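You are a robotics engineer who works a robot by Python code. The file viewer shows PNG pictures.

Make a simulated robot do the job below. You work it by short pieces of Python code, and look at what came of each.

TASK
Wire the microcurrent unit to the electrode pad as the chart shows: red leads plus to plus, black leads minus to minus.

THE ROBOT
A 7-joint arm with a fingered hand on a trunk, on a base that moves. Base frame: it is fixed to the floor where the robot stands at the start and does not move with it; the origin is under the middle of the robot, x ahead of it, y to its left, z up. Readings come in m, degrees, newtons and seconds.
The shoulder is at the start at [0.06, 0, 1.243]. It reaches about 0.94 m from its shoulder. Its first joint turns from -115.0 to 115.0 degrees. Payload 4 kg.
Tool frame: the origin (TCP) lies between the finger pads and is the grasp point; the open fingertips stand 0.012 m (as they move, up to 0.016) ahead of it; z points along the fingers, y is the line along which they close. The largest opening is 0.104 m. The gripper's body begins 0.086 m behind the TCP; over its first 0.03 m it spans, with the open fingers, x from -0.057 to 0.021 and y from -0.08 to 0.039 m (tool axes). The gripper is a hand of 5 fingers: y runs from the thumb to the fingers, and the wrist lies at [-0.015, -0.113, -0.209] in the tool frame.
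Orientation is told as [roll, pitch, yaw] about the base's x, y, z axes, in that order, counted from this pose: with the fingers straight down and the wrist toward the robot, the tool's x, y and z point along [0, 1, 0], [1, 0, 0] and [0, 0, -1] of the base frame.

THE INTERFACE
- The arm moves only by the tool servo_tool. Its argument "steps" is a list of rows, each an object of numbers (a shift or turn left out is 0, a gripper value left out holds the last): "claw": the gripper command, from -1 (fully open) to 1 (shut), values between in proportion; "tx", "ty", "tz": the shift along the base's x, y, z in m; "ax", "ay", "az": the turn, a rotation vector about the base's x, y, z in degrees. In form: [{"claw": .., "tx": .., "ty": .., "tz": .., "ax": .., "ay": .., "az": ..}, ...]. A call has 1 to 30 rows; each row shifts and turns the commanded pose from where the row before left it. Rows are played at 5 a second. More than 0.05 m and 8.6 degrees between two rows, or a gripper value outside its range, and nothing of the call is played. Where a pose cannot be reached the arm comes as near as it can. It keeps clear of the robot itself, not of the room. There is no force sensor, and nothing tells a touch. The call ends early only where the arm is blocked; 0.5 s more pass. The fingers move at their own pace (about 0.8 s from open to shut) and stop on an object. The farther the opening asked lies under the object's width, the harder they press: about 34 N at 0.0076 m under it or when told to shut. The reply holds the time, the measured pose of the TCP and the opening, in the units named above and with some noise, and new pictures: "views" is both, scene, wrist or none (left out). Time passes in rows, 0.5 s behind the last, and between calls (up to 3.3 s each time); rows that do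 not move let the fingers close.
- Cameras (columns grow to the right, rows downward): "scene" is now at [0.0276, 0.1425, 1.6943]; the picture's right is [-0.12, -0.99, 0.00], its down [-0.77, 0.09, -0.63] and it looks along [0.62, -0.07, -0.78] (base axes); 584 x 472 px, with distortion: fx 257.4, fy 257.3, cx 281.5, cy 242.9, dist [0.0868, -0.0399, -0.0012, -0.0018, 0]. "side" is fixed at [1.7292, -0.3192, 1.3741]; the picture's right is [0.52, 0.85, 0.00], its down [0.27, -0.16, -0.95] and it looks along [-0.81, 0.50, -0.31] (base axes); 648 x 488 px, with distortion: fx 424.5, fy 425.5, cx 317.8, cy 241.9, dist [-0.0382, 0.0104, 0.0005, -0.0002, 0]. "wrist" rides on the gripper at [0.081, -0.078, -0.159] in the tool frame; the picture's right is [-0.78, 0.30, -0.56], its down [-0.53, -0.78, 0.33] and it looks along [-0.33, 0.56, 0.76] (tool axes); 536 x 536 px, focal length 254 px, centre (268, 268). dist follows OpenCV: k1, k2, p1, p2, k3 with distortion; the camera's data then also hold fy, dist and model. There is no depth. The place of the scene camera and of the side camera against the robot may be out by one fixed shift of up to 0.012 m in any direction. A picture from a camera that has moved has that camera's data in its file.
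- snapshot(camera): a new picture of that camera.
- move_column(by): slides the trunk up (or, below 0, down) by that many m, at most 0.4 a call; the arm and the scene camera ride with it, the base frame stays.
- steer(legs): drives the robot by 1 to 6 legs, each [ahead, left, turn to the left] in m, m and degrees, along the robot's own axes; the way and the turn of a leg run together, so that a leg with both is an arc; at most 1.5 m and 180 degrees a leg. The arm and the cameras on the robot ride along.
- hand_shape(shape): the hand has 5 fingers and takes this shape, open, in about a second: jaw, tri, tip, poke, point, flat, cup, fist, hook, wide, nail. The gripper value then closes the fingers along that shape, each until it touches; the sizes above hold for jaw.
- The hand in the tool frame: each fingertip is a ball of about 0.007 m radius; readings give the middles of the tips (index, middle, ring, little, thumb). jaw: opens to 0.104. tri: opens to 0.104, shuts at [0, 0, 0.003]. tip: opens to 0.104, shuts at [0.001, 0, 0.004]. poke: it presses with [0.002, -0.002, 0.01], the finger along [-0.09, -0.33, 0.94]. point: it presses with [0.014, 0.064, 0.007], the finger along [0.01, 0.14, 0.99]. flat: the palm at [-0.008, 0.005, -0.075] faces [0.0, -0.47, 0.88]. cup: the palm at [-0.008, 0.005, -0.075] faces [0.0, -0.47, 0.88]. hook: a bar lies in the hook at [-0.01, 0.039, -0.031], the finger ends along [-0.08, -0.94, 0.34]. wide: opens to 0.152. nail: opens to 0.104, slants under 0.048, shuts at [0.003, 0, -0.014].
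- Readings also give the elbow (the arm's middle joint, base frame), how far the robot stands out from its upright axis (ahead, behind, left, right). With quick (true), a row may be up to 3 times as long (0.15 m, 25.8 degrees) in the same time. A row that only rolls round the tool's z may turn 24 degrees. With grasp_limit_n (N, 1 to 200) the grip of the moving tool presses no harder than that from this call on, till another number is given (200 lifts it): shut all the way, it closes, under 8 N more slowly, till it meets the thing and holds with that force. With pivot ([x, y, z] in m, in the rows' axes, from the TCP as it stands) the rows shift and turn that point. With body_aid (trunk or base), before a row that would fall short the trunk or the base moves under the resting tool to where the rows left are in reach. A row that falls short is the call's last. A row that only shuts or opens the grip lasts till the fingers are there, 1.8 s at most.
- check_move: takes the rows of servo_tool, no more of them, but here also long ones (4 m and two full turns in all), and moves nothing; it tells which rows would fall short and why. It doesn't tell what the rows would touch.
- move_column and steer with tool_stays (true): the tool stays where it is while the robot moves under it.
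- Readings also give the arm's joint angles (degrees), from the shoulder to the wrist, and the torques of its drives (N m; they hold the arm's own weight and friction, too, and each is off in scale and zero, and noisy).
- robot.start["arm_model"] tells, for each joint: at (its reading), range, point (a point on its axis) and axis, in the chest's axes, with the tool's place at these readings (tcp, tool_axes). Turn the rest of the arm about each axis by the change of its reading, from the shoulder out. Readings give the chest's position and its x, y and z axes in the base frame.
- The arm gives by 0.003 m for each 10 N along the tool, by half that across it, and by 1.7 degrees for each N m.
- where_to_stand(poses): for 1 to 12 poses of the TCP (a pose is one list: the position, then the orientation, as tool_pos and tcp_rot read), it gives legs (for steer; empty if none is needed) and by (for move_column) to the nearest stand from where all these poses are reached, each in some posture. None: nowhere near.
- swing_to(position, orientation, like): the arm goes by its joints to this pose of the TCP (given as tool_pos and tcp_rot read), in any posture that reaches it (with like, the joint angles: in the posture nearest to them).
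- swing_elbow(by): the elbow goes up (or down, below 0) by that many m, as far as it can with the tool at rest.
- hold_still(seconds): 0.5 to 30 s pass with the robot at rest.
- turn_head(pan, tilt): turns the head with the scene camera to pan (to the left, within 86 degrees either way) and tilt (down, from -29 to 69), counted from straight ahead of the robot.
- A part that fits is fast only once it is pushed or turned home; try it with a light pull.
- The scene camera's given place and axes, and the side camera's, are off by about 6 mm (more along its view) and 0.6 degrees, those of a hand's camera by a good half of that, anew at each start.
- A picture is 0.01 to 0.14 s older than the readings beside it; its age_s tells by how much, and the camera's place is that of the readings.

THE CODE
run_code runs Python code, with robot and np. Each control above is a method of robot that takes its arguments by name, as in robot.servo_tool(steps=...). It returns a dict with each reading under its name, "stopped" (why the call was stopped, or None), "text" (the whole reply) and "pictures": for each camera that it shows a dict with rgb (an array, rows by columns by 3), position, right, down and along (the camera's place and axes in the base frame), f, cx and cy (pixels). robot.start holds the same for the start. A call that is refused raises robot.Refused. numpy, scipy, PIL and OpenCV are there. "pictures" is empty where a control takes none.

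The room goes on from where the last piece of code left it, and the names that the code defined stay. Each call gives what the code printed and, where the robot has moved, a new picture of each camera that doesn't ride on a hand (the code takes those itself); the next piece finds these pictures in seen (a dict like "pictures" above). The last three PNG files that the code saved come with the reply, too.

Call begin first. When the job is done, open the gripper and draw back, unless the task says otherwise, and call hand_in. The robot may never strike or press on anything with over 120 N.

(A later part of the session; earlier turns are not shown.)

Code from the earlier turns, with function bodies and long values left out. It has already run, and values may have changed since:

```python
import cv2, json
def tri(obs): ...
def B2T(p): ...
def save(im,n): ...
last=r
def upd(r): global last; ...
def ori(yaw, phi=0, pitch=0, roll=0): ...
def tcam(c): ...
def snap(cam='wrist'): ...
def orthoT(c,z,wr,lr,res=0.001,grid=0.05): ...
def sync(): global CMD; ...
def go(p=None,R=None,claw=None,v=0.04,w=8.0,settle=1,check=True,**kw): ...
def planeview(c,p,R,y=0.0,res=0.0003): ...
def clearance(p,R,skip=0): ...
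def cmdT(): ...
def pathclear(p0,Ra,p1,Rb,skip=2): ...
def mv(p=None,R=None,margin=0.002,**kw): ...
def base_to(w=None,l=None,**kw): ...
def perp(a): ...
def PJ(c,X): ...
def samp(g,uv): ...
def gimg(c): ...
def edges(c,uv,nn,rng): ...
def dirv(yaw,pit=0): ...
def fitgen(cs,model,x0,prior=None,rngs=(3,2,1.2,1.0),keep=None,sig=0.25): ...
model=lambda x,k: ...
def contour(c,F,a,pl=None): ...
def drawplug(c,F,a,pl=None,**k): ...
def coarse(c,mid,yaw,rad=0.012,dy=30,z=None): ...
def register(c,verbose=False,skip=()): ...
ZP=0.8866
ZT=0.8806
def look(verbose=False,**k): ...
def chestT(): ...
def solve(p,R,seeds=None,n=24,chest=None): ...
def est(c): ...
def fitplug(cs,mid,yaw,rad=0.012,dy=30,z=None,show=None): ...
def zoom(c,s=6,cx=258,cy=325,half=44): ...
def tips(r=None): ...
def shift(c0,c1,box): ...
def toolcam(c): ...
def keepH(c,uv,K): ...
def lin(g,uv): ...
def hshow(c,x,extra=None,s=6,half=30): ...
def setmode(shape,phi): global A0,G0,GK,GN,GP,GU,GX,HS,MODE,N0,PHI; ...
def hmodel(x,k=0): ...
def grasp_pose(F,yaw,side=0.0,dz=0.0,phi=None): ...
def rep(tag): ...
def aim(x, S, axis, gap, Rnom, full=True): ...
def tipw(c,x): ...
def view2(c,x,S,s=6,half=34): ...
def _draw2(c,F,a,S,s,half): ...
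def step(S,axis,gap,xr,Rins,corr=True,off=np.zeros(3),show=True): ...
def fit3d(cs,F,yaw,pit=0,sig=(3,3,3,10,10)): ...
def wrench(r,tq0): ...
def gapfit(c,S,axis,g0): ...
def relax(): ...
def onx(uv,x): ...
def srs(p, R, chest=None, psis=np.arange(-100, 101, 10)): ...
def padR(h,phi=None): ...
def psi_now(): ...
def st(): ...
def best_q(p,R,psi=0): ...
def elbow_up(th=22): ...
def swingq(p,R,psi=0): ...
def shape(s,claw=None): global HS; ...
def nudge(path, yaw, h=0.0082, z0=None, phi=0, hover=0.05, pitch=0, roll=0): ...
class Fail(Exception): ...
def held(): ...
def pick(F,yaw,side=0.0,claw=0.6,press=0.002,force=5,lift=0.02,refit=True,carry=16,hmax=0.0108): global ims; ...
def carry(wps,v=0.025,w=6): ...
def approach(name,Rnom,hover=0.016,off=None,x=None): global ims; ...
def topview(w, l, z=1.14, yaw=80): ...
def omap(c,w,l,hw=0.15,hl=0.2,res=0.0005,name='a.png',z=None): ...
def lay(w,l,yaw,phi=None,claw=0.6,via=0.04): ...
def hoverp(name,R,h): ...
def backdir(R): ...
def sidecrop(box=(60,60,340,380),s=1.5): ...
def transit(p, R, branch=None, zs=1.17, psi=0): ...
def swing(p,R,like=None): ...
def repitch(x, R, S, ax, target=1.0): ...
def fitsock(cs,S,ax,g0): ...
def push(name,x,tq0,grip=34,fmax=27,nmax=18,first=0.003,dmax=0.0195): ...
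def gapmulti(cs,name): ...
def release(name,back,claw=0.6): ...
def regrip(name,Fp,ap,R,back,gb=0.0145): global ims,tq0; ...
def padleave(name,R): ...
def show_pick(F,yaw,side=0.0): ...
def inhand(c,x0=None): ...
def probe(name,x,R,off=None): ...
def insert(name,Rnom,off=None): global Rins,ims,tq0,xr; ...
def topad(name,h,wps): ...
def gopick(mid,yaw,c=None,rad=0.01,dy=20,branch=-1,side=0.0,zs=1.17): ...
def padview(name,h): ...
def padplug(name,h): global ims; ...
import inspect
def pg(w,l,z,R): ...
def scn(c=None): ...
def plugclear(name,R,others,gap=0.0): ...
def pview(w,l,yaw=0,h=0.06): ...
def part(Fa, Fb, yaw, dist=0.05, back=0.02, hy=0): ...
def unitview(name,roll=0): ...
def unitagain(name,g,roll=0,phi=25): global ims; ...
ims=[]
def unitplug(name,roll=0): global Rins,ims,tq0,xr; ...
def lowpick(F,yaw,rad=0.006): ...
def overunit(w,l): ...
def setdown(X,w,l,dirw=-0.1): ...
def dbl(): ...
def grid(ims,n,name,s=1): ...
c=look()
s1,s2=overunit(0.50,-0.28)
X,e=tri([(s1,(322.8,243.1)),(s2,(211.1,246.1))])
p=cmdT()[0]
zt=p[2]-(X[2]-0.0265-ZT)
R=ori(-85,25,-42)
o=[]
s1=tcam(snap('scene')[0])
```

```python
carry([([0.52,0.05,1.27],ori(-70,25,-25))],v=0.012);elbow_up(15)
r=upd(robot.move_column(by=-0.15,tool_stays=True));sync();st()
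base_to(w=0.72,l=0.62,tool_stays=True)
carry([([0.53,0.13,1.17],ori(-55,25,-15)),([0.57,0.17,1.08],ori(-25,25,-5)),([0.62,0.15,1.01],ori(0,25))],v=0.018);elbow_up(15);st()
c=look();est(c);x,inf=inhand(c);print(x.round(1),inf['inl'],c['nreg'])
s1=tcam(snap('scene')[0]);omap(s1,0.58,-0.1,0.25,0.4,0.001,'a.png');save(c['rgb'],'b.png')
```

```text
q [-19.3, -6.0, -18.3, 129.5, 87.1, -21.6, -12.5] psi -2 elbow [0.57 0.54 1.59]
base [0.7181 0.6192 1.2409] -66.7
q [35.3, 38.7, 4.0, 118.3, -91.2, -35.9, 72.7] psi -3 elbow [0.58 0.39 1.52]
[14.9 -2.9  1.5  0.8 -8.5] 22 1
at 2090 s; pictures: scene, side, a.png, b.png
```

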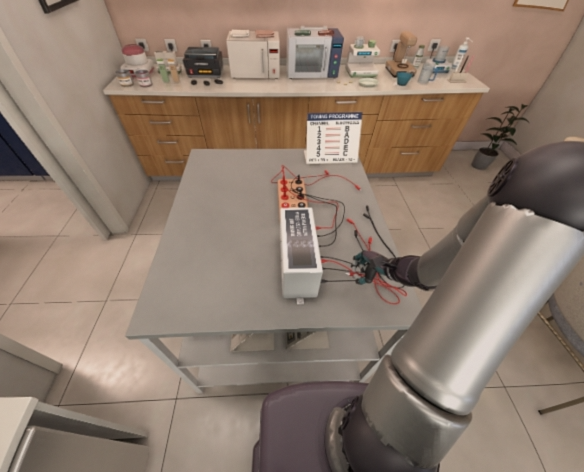

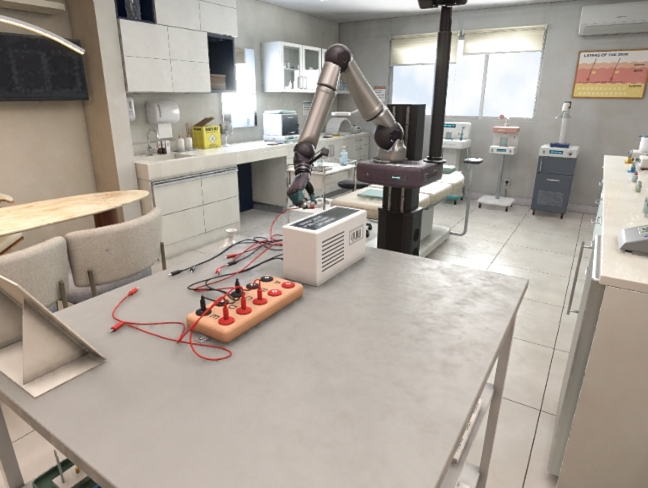

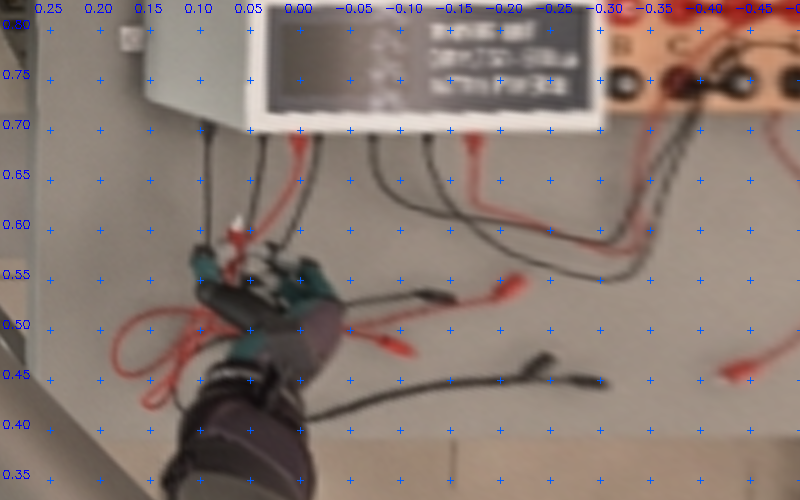

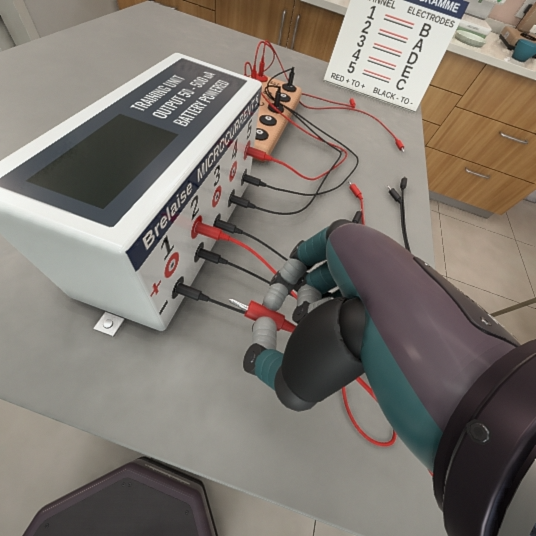

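```python
R=ori(0,25)
carry([(pg(0.63,0.18,0.93,R),R)],v=0.012);st()
lay(0.635,0.18,0,via=0.015)
p,R=cmdT();mv(p+[-0.03,0,0.02],R);c=look();est(c)
F,yaw,inf=fitplug([c],np.array([0.638,0.18,ZP]),0,0.02,25)
assert inf['inl']>28
x=lowpick(F,yaw);grid(ims,3,'b.png');st()
R=ori(0,25);carry([(pg(0.635,0.17,0.985,R),R)],v=0.012)
print(unitplug('1+',-5));st()
```

```text
q [36.4, 53.8, 3.8, 119.9, -71.3, -38.4, 45.3] psi -3 elbow [0.54 0.34 1.45]
plug [0.6498 0.1809 0.8866] yaw -1.2 score 0.80 37 35 med 0.11
q [39.1, 47.2, 3.2, 120.5, -80.3, -37.8, 55.1] psi -2 elbow [0.55 0.36 1.48]
plug [0.6501 0.1803 0.8866] yaw -1.5 score 0.81 39 37 med 0.11
refit [-0.   0.5] -0.3 25; tips 7.0 mm up; inhand [14.6 -2.9  1.2 -1.9  1.9] 23 [  3.8   7.9 -12.6] [  2.4 -12.3 -14.9]
q [35.6, 58.3, 4.0, 119.0, -64.2, -39.3, 39.1] psi -4 elbow [0.53 0.33 1.43]
1+ x [14.7 -2.9  1.3 -1.6  1.8] aim err [-3.1 -0.2  0.5] -> tip [ 3.2  0.1 -1. ] dx [-0.3  0.1  0.1  0.4  1.2] 22 F [ 1.9 -1.  -1.6] reg 0
push 8.2/5(1.0) 8.7/8(0.9) 8.9/10(0.2) 9.5/12(0.1) 10.9/14(1.2) 10.8/17(0.7) F [17. -5. -2.]
1+ gap 5.9 tilt 0.7 2.2 [(np.float64(-0.1), 26), (np.float64(5.9), 38), (np.float64(-493.5), 0)]
[16.6  0.4  1.2  0.4 -3.2] 25 [  3.4   8.9 -14.7] [  2.9 -12.5 -16.4]
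push 10.3/5(0.5) 11.9/7(1.5) 12.4/9(0.8) 14.7/11(0.2) 17.0/9(0.8) 17.4/12(0.9) 16.9/15(0.3) 18.2/17(1.2) 19.3/19(0.2) F [19.  4.  4.]
1+ gap 0.3 tilt 0.5 -0.1 [(np.float64(0.3), 38), (np.float64(-154.2), 0), (np.float64(-5696.6), 0)]
(False, np.float64(0.2879725863230592))
q [34.3, 43.4, 12.5, 118.3, -71.7, -31.5, 55.2] psi -9 elbow [0.57 0.37 1.49]
at 2144 s; pictures: scene, side, b.png, a.png
```

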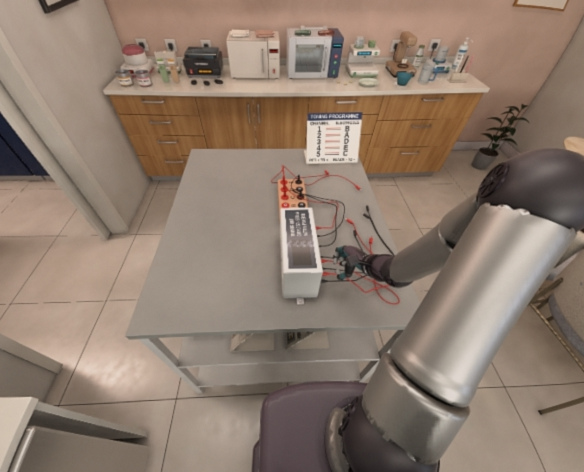

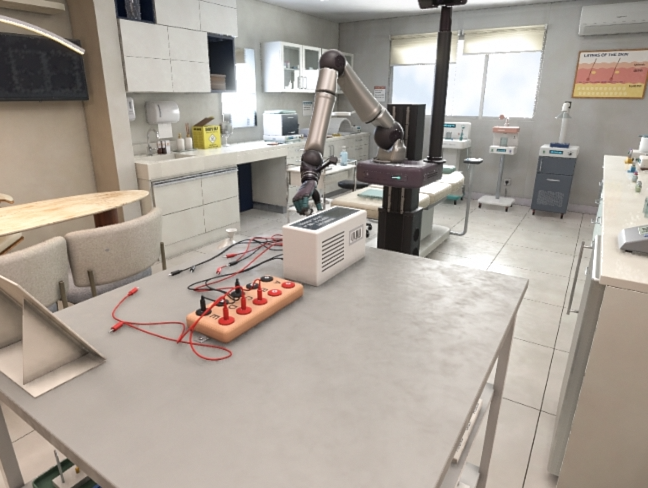

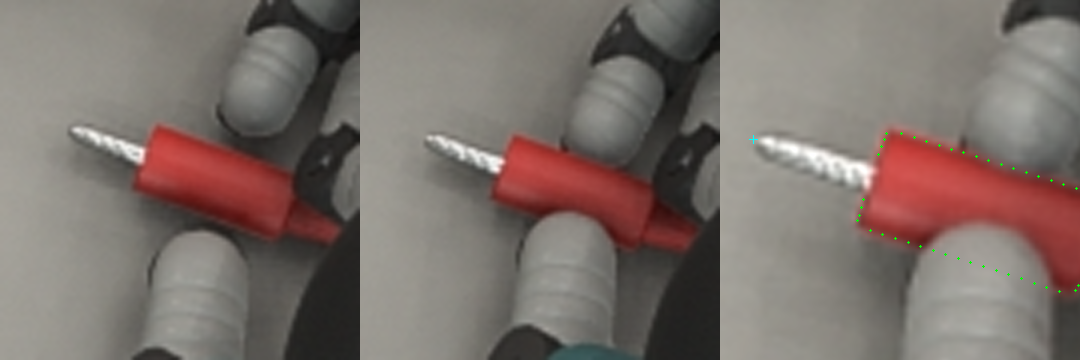

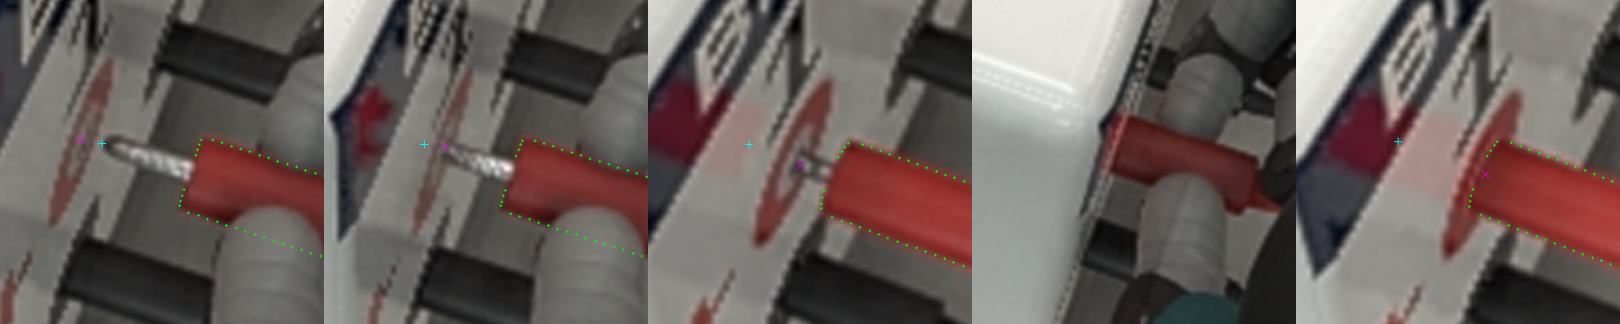

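```python
p,R=cmdT();mv(p+[-0.03,-0.02,0.24],R);elbow_up();st()
base_to(w=0.06,l=0.63)
hd=last['robot x, y, heading'][2]
r=upd(robot.steer(legs=[[0,0,25.22-hd]]));sync();print(B2T(r['chest position']),r['robot x, y, heading'],cmdT()[0])
base_to(w=0.05,l=0.2)
base_to(w=0.058,l=-0.22);print(cmdT()[0]);st()
upd(robot.turn_head(pan=-3,tilt=55))
```

```text
q [30.2, 12.9, 4.3, 106.4, -123.0, -45.3, 123.0] psi -1 elbow [0.67 0.49 1.58]
base [0.0626 0.628  1.2407] -66.5
[0.0634 0.6299 1.241 ] [-0.2098, 0.5941, 26.7] [0.5928 0.5821 1.2374]
base [0.0515 0.2023 1.2411] 26.7
base [ 0.0596 -0.2211  1.2413] 26.9
[ 0.59   -0.2679  1.2381]
q [30.2, 12.9, 4.3, 106.4, -122.9, -45.4, 122.9] psi -1 elbow [ 0.19 -0.26  1.58]
at 2161 s; pictures: scene, side
```

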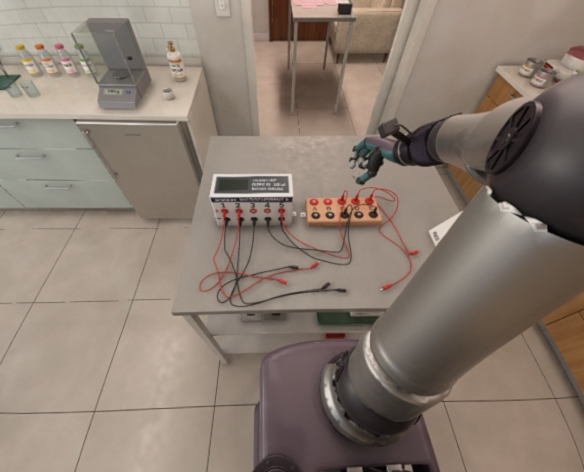

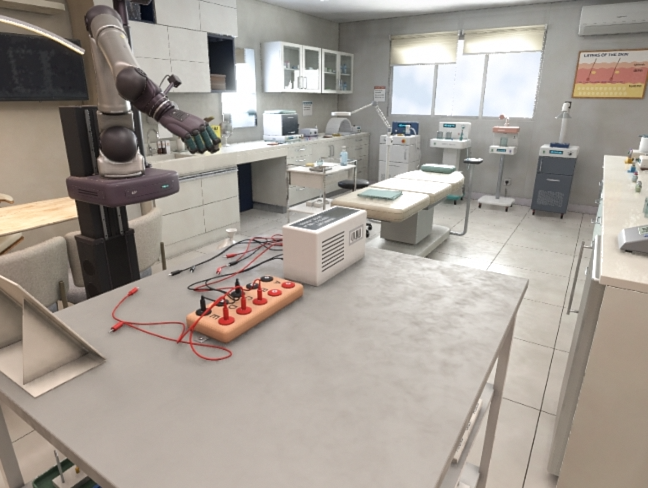

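```python
pp=np.array([0.55,-0.2,1.2]);R=ori(-10,0);swing(pp,R,best_q(pp,R));st()
c1=topview(0.50,0.03,z=1.13,yaw=-30);st()
c2=topview(0.52,-0.2,z=1.13,yaw=-30);st()
save(orthoT(c1,ZP,(0.36,0.74),(-0.2,0.27),0.0005,0.05),'a.png')
save(orthoT(c2,ZP,(0.36,0.74),(-0.47,0.0),0.0005,0.05),'b.png')
```

```text
q [-13.6, 23.5, 2.1, 92.2, 146.9, -84.7, -53.4] psi -1 elbow [ 0.25 -0.18  1.56]
q [-30.0, 42.5, 18.0, 76.5, 161.3, -99.7, -7.6] psi -12 elbow [ 0.32 -0.1   1.5 ]
q [-6.3, 27.6, 13.1, 100.8, 151.9, -84.3, -27.6] psi -6 elbow [ 0.28 -0.19  1.55]
at 2172 s; pictures: scene, side, a.png, b.png
```

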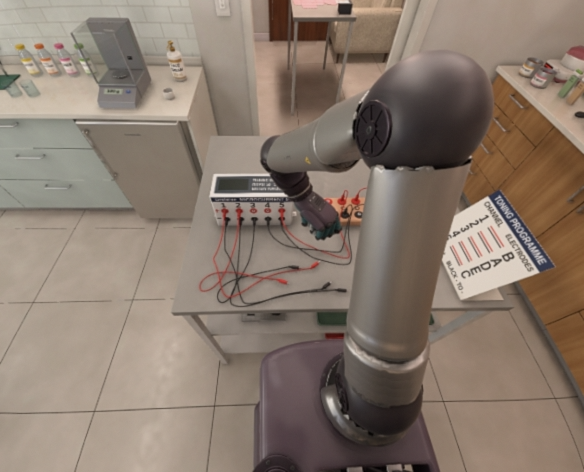

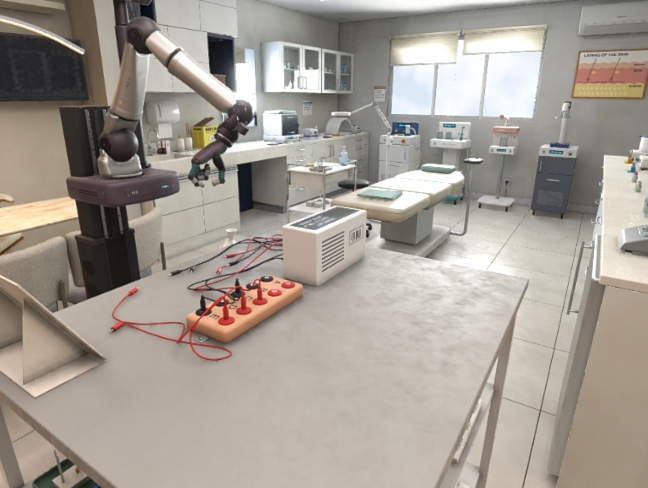

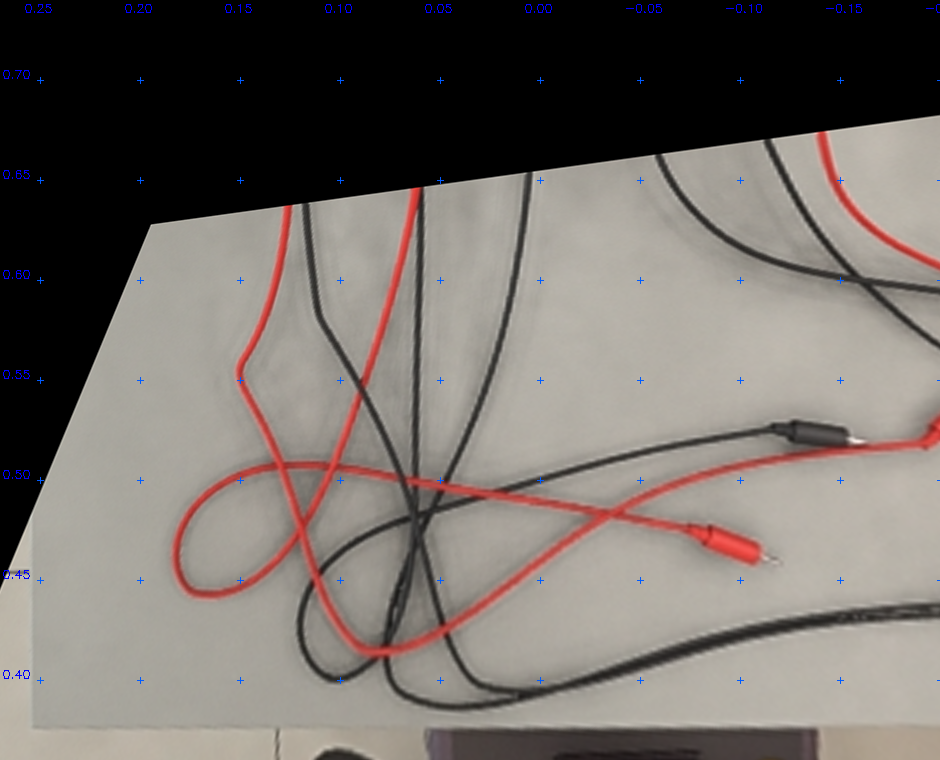

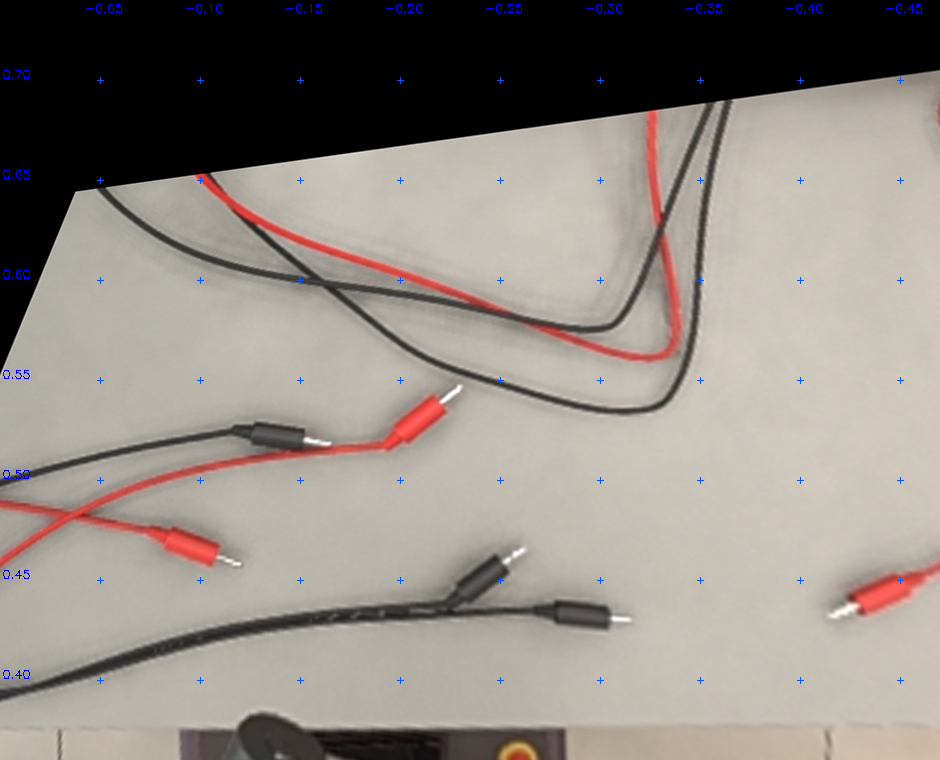

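```python
x=gopick(np.array([0.531,-0.211,ZP]),-50,c=c2,zs=1.12);st()
```

```text
plug [ 0.5386 -0.2197  0.8866] yaw -51.5 score 0.89 44 42 med 0.02
plug [ 0.5391 -0.2186  0.8866] yaw -51.8 score 0.83 43 41 med 0.11
refit [ 0.3 -0.8] 0.3 29; tips 8.0 mm up; inhand [15.3 -2.1  1.2 -3.2  2.1] 22 [  4.9   8.4 -13.6] [  2.7 -12.2 -15.4]
q [-16.6, 64.0, 2.2, 90.8, 142.8, -63.5, 18.7] psi -2 elbow [ 0.42 -0.12  1.39]
at 2184 s; pictures: scene, side, a.png
```

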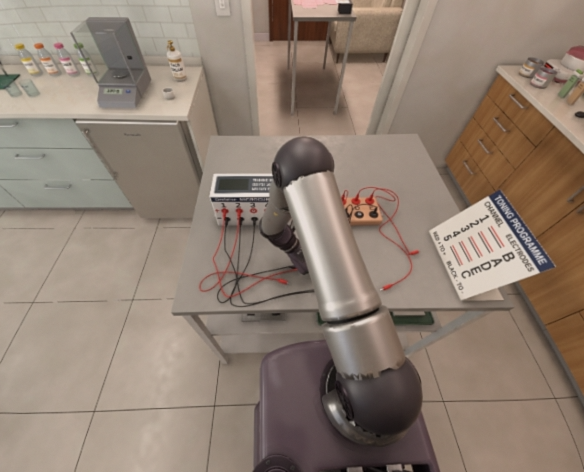

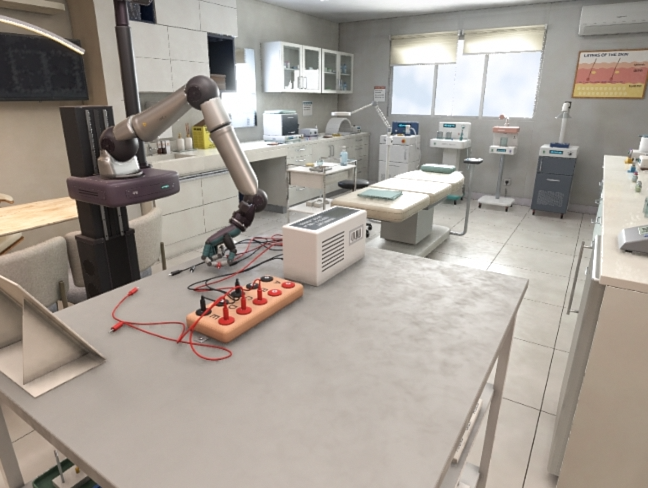

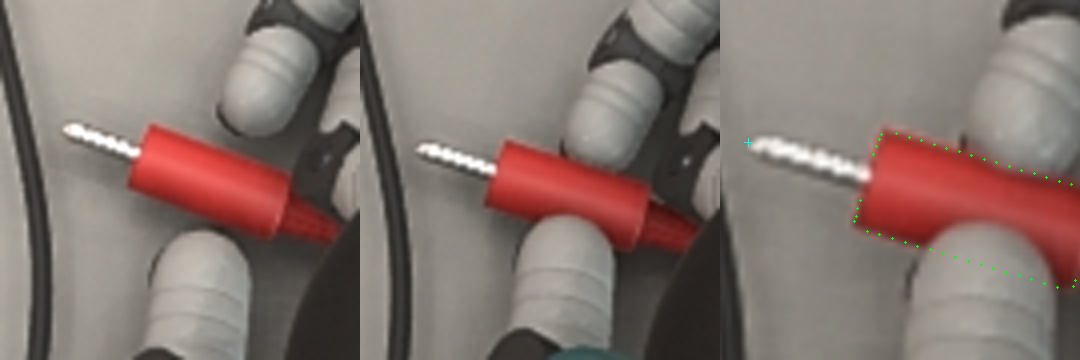

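```python
topad('B+',-13,[([0.535,-0.22,1.0],ori(-50,25)),([0.54,-0.24,1.06],ori(0,25)),([0.58,-0.25,1.07],ori(60,25,10)),([0.65,-0.27,1.08],ori(115,25,45))])
c=look();est(c);x,inf=inhand(c);print(x.round(1),inf['inl'],c['nreg']);save(c['rgb'],'a.png');save(sidecrop((100,200,340,380),3),'b.png')
```

```text
q [40.6, 70.0, 36.2, 82.2, -72.7, -26.1, -58.4] psi -35 elbow [ 0.38 -0.42  1.36]
[15.8 -2.2  1.8  0.8  2.5] 16 4
at 2200 s; pictures: scene, side, a.png, b.png
```

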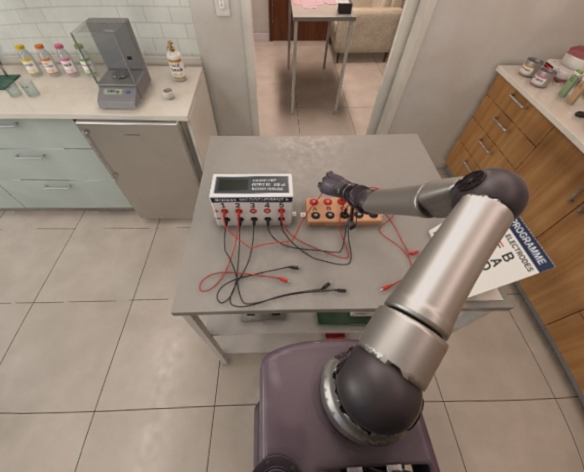

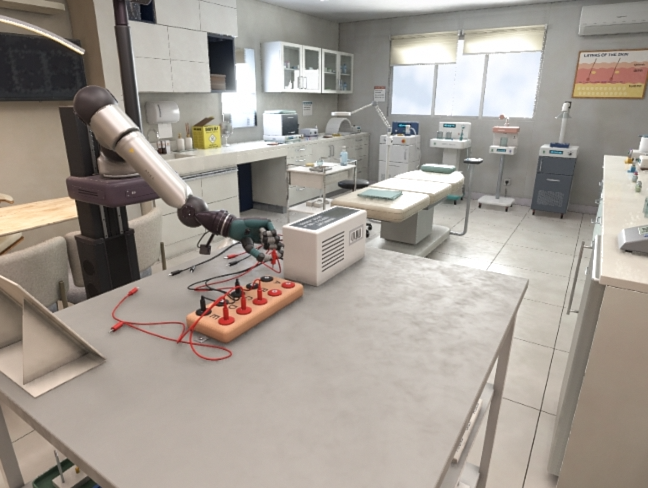

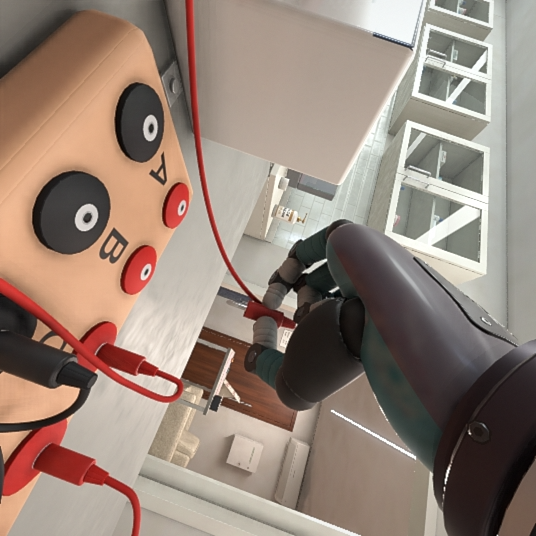

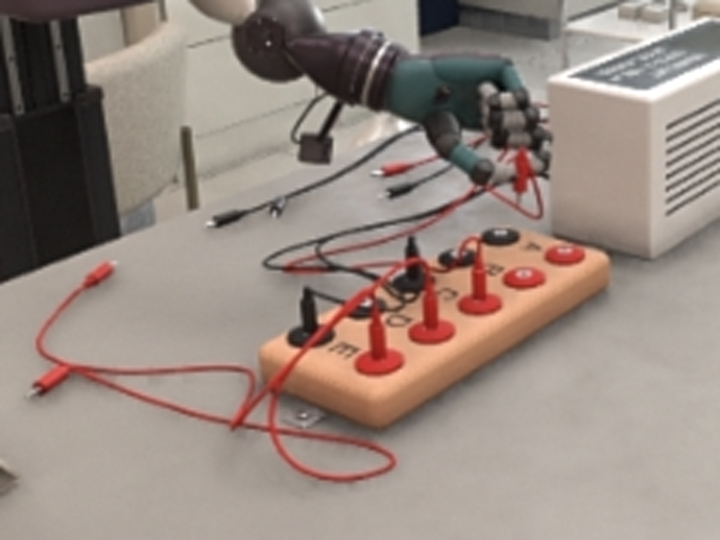

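```python
elbow_up(15);c=look();est(c)
g=padplug('B+',-13);st()
```

```text
Traceback (most recent call last):
  File "code174", line 2, in <module>
    g=padplug('B+',-13);st()
  File "code96", line 10, in padplug
    ims=[];xr,Rins=approach(name,R)
                   ~~~~~~~~^^^^^^^^
  File "code57", line 8, in approach
    if inf['inl']<15: ims.append(hshow(c,x));raise Fail('poor in-hand fit %s'%x)
                                             ^^^^^^^^^^^^^^^^^^^^^^^^^^^^^^^^^^^
Fail: poor in-hand fit [16.1841 -2.1925  1.4692 -1.2622 -1.6594]
at 2202 s; pictures: scene, side, a.png
```

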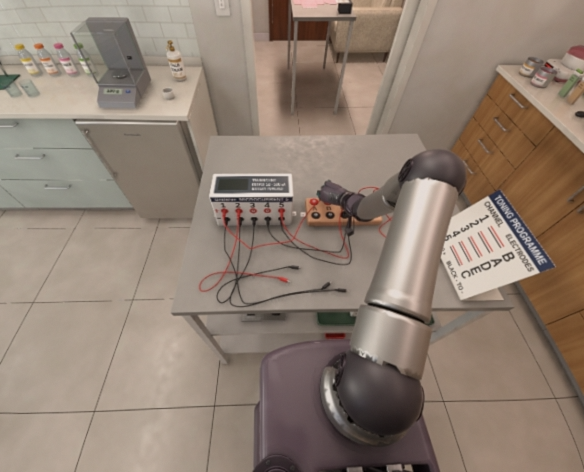

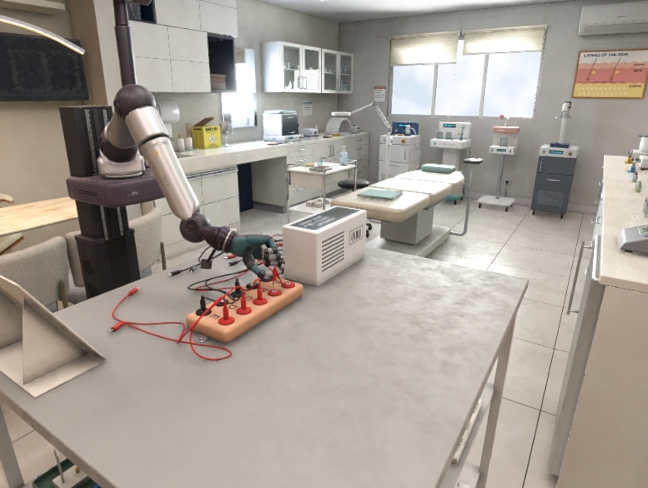

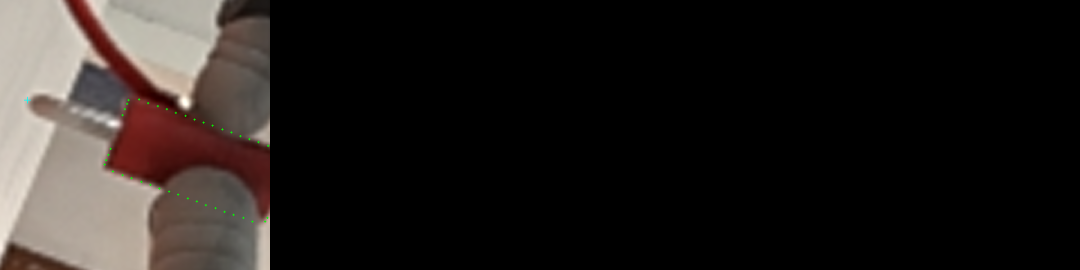

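```python
src=inspect.getsource(approach).replace("inf['inl']<15","inf['inl']<10");exec(src)
g=padplug('B+',-13);st()
```

```text
B+ x [16.1 -2.2  1.2 -0.8 -0.8] aim err [-0.4  0.4  1.5] -> tip [ 1.3  0.4 -3.6] dx [-0.4  0.   0.2  0.4  2. ] 16 F [-1.1  0.4 -0.2] reg 0
push 8.5/4(1.8) 8.9/7(1.4) 9.5/8(0.6) 10.4/9(0.9) 10.5/11(1.0) 12.1/11(0.5) 12.6/13(0.8) 14.0/14(0.4) 15.9/15(0.3) 15.7/16(1.1) 17.0/17(0.5) 19.0/18(0.6) F [ -1.   4. -18.]
B+ gap 6.4 tilt -1.5 -3.4 [(np.float64(3.6), 32), (np.float64(3.6), 32), (np.float64(6.4), 35)]
[ 9.4 -1.6  1.2 -7.7  2.6] 8 [  4.3  10.4 -13.1] [  3.6 -10.9 -15.7]
push 9.0/4(0.3) 9.8/6(0.1) 10.7/8(0.4) 11.8/8(0.8) 15.7/7(0.1)* 16.8/10(0.8) F [ -1.  -0. -10.]
B+ gap 1.0 tilt -0.5 -5.9 [(np.float64(1.0), 39), (np.float64(7.7), 22), (np.float64(3.0), 26)]
q [26.2, 59.1, 12.6, 86.8, -85.5, -32.0, -18.2] psi -11 elbow [ 0.39 -0.34  1.42]
at 2239 s; pictures: scene, side, a.png
```

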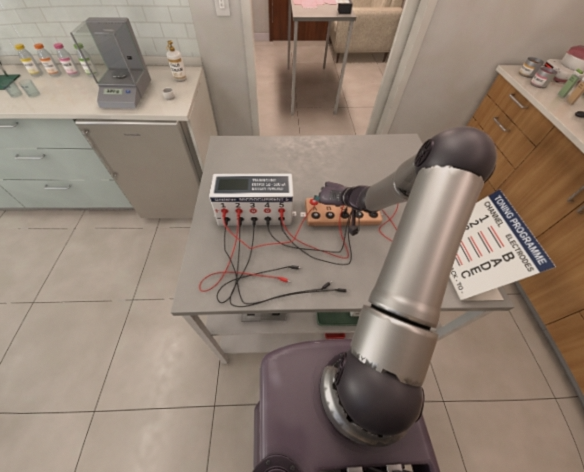

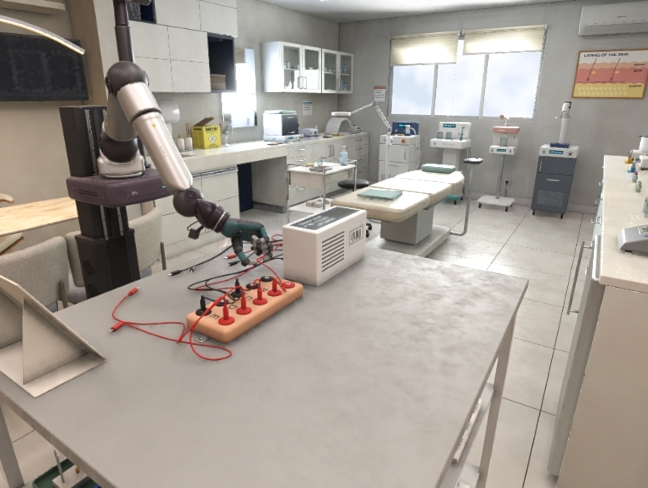

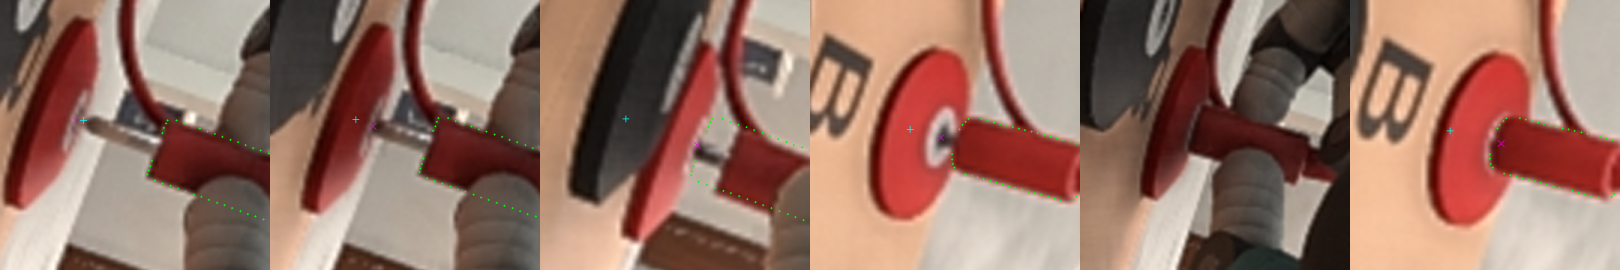

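```python
def padtop(w=0.76,l=-0.30,name='a.png'):
    p,R=cmdT()
    if p[2]<1.08: mv(p+np.array([-0.02,0,1.11-p[2]]),R)
    c=topview(w,l,z=1.15,yaw=80);save(orthoT(c,0.923,(0.62,0.88),(-0.52,-0.08),0.0004,0.05),name);return c
c=padtop();st();save(sidecrop((170,230,320,350),6),'b.png')
```

```text
q [-4.2, 40.4, -27.1, 79.3, -144.3, -29.3, 154.4] psi 18 elbow [ 0.34 -0.2   1.51]
at 2245 s; pictures: scene, side, a.png, b.png
```

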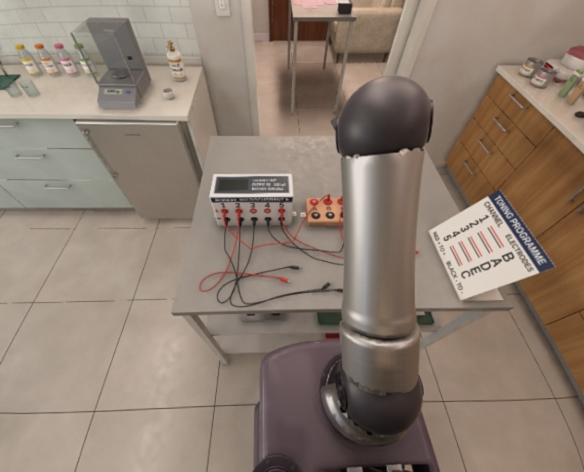

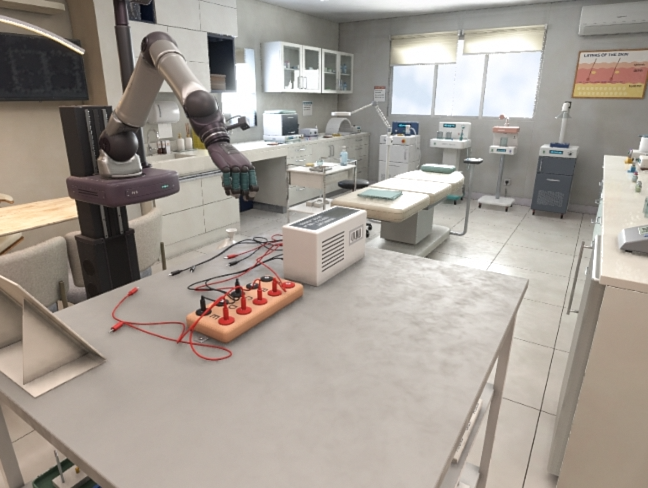

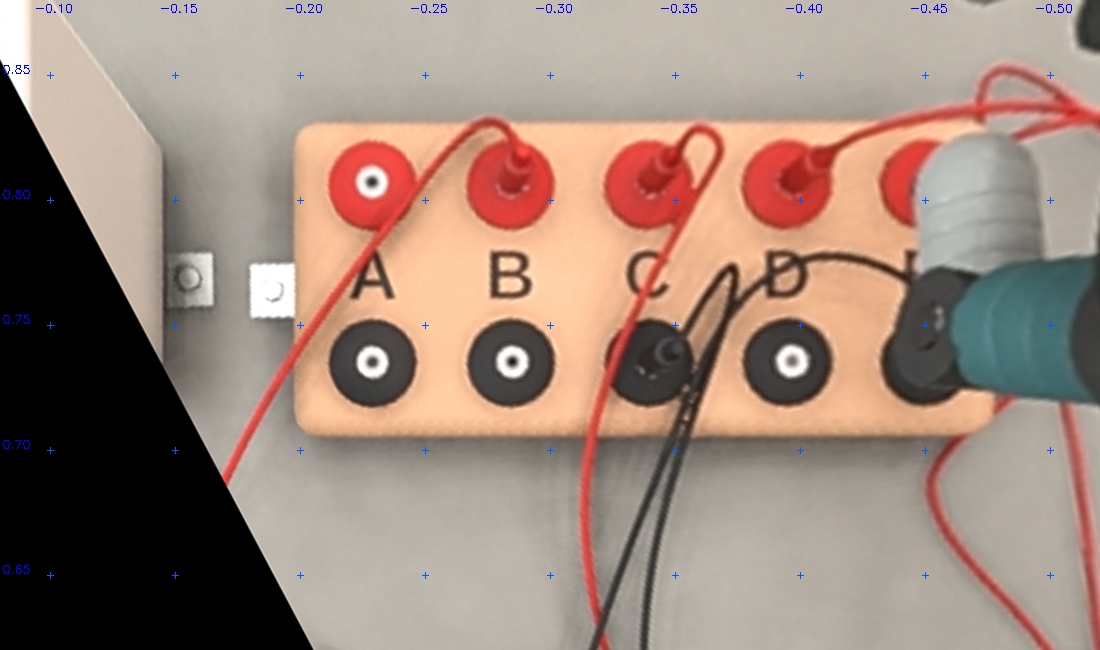

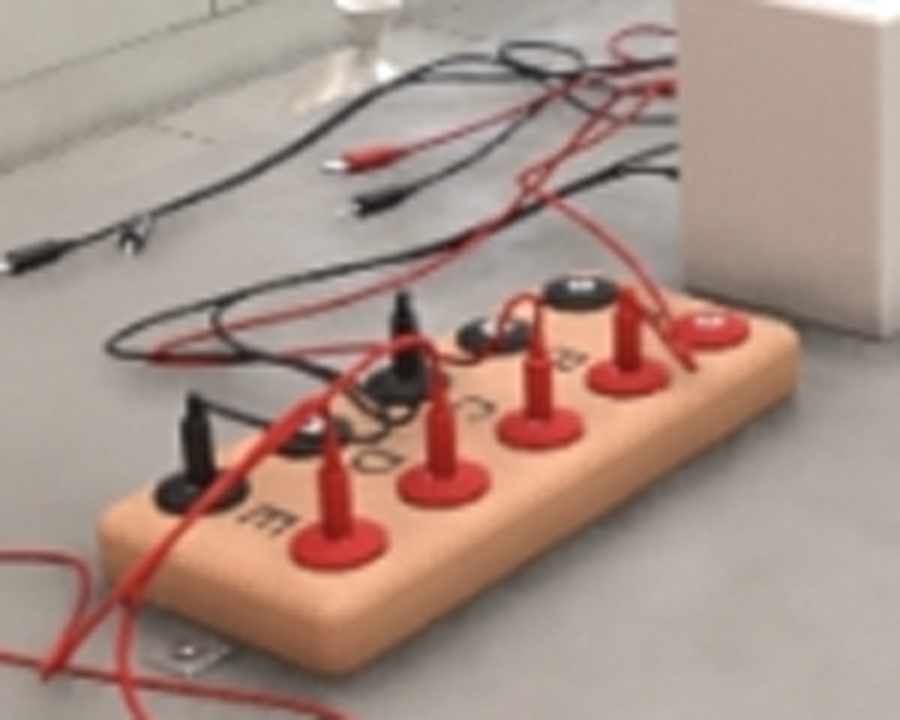

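```python
p,R=cmdT();mv([0.62,-0.3,1.2],R,settle=0)
base_to(w=0.058,l=-0.07)
def tiltpick(mid,yaw,c=None,psi=-15,rad=0.008):
    shape('nail',0.6);setmode('nail',25)
    if c is not None: F,yaw,_=fitplug([c],np.array([mid[0],mid[1],ZP]),yaw,rad,15)
    else: F=np.array([mid[0],mid[1],ZP])+0.0127*dirv(yaw)
    p,R=grasp_pose(F,yaw);cl=clearance(p,R,2);cl2=clearance(p-0.03*dirv(yaw)+[0,0,0.08],R,2);print(cl,cl2)
    s=[o for o in srs(p,R,psis=[psi]) if o[1][5]<0];print([(o[1].round().tolist(),round(o[3])) for o in s])
    if min(cl[0],cl2[0])<0.002 or not s: raise Fail('pose')
    y1=max(yaw,-55);R1=ori(y1,25);pp=np.array([p[0],p[1]+0.02,1.14]);swing(pp,R1,best_q(pp,R1,psi))
    return lowpick(F,yaw,rad)
x=tiltpick((0.433,-0.291),-95,c2);st()
```

```text
base [ 0.0569 -0.0718  1.241 ] 27.3
plug [ 0.4312 -0.3029  0.8866] yaw -97.4 score 0.89 44 44 med 0.08
(0.0088, 'table', 2) (0.0888, 'table', 2)
[([30.0, 68.0, 15.0, 89.0, 137.0, -70.0, 31.0], 27)]
q [35.0, 59.2, 26.1, 95.3, 135.5, -79.2, 34.6] psi -23 elbow [ 0.37 -0.24  1.42]
plug [ 0.4328 -0.3019  0.8866] yaw -95.9 score 0.85 44 44 med 0.10
refit [-0.8 -0.4] 0.1 38; tips 7.3 mm up; inhand [14.1 -2.   0.9 -3.2  0.7] 23 [  4.2   8.5 -13.5] [  3.1 -13.2 -14.2]
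q [35.8, 66.8, 22.6, 92.1, 130.3, -73.4, 34.0] psi -22 elbow [ 0.39 -0.25  1.38]
at 2264 s; pictures: scene, side, a.png
```

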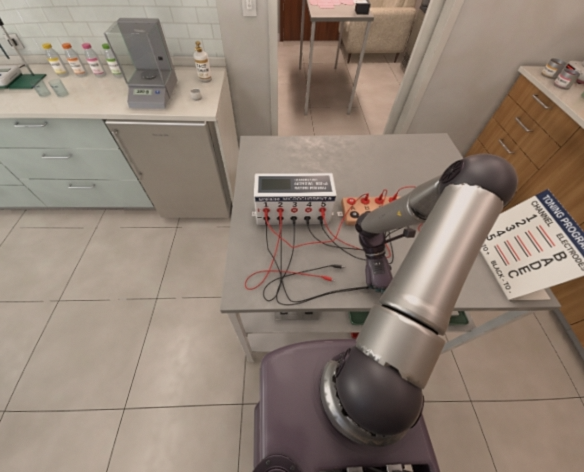

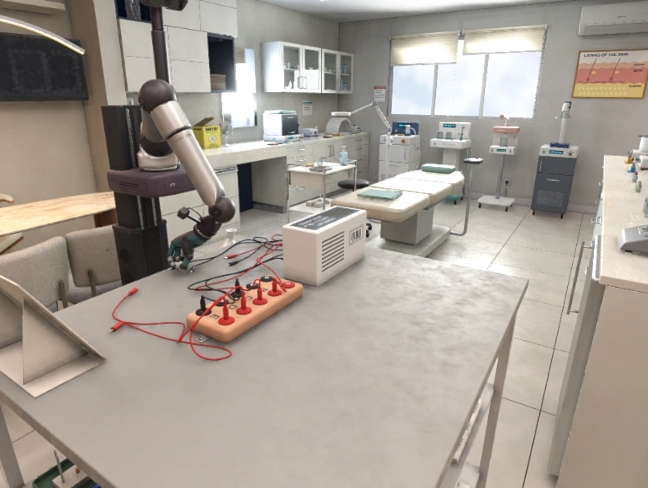

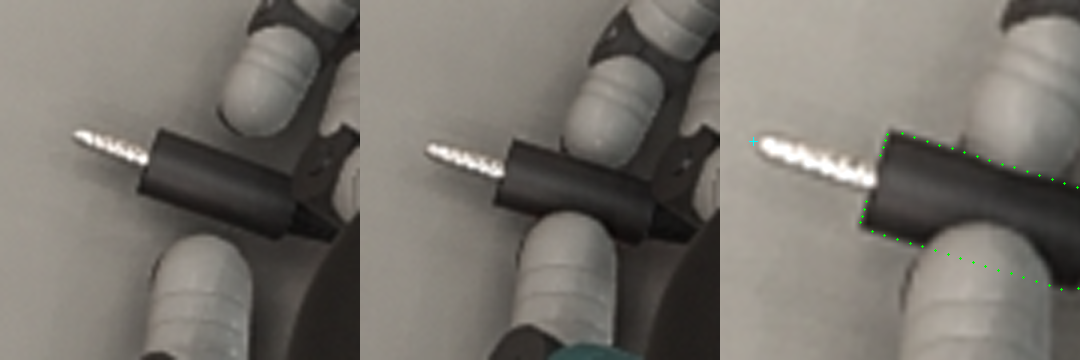

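```python
carry([([0.44,-0.29,1.02],ori(-85,25)),([0.46,-0.28,1.12],ori(-45,25))],v=0.02)
base_to(l=-0.2,w=0.058,tool_stays=True)
topad('B-',-13,[([0.52,-0.27,1.13],ori(0,25)),([0.57,-0.27,1.12],ori(60,25,10)),([0.63,-0.28,1.10],ori(115,25,45))])
elbow_up(15)
c=look();est(c);x,inf=inhand(c);print(x.round(1),inf['inl'],c['nreg']);save(c['rgb'],'a.png');save(sidecrop((140,200,340,360),3.5),'b.png')
```

```text
base [ 0.0592 -0.1981  1.2408] 27.3
q [30.6, 58.9, 10.2, 95.3, -62.0, -48.5, -55.3] psi -9 elbow [ 0.38 -0.34  1.42]
[15.1 -2.5  1.1 -0.6  0.5] 18 4
at 2288 s; pictures: scene, side, a.png, b.png
```

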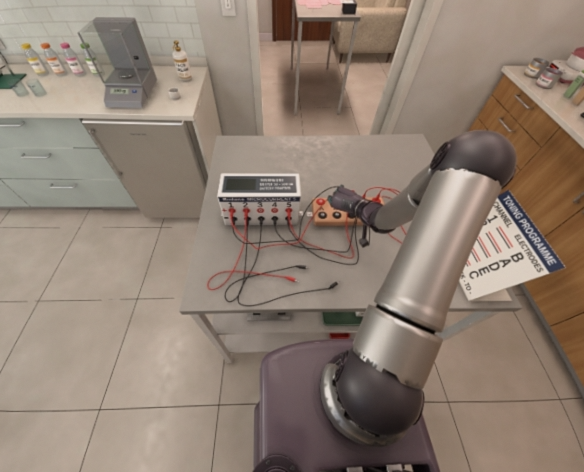

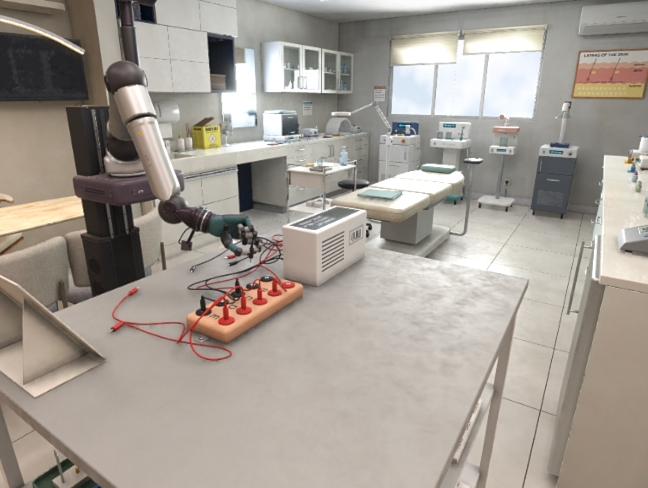

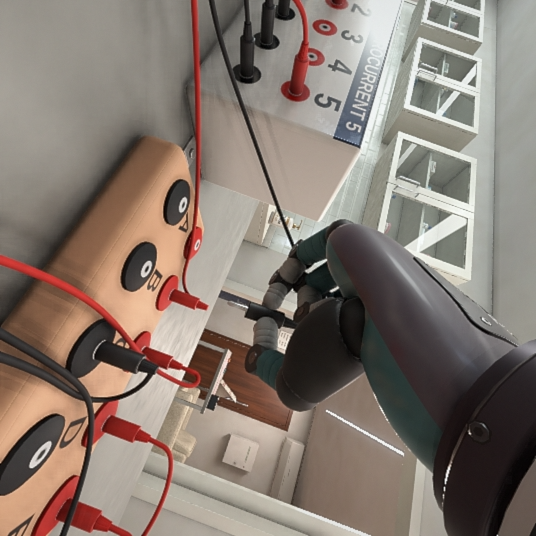

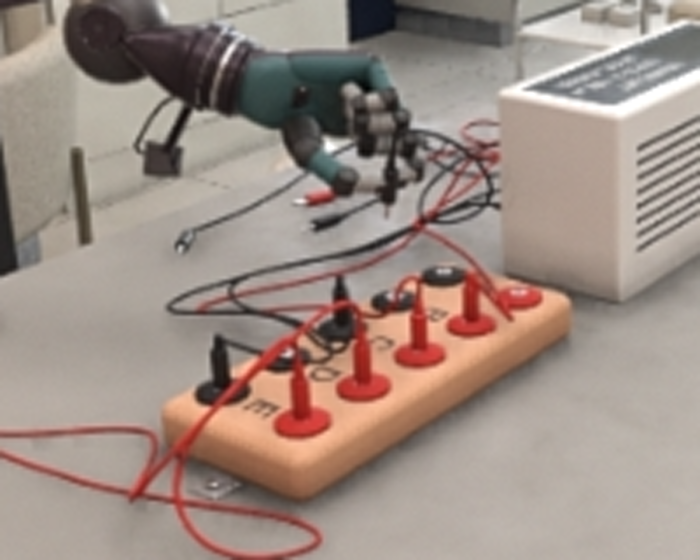

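```python
g=padplug('B-',-13);st()
```

```text
B- x [15.2 -2.2  1.2  0.6  0. ] aim err [ 0.1 -0.1  0.7] -> tip [ 1.   0.1 -3.5] dx [-0.1  0.2  0.4 -0.9 -0.6] 18 F [ 0.8  0.2 -1.2] reg 0
push 8.0/3(0.8) 8.0/7(0.7) 10.4/8(0.7) 11.0/9(0.8) 11.8/11(0.2) 12.1/12(0.7) 13.6/15(0.3) 14.3/15(0.7) 15.2/16(1.1) 18.0/15(1.2)* 18.6/18(0.9) F [  2.   2. -18.]
B- gap 3.2 tilt 1.7 15.0 [(np.float64(3.2), 33), (np.float64(3.3), 32), (np.float64(7.7), 26)]
[  8.1  -0.2   1.2  13.9 -13.5] 8 [  4.2   8.7 -13.1] [  2.2 -11.2 -16.1]
push 11.0/4(1.3) 12.7/6(0.9) 13.1/8(1.6) 18.4/4(0.1)* F [-3. -4. -4.]
B- gap 0.7 tilt 0.1 2.5 [(np.float64(0.7), 40), (np.float64(6.8), 17), (np.float64(7.3), 25)]
q [31.1, 54.0, 10.1, 99.6, -80.1, -38.0, -28.6] psi -8 elbow [ 0.37 -0.33  1.45]
at 2323 s; pictures: scene, side, a.png
```

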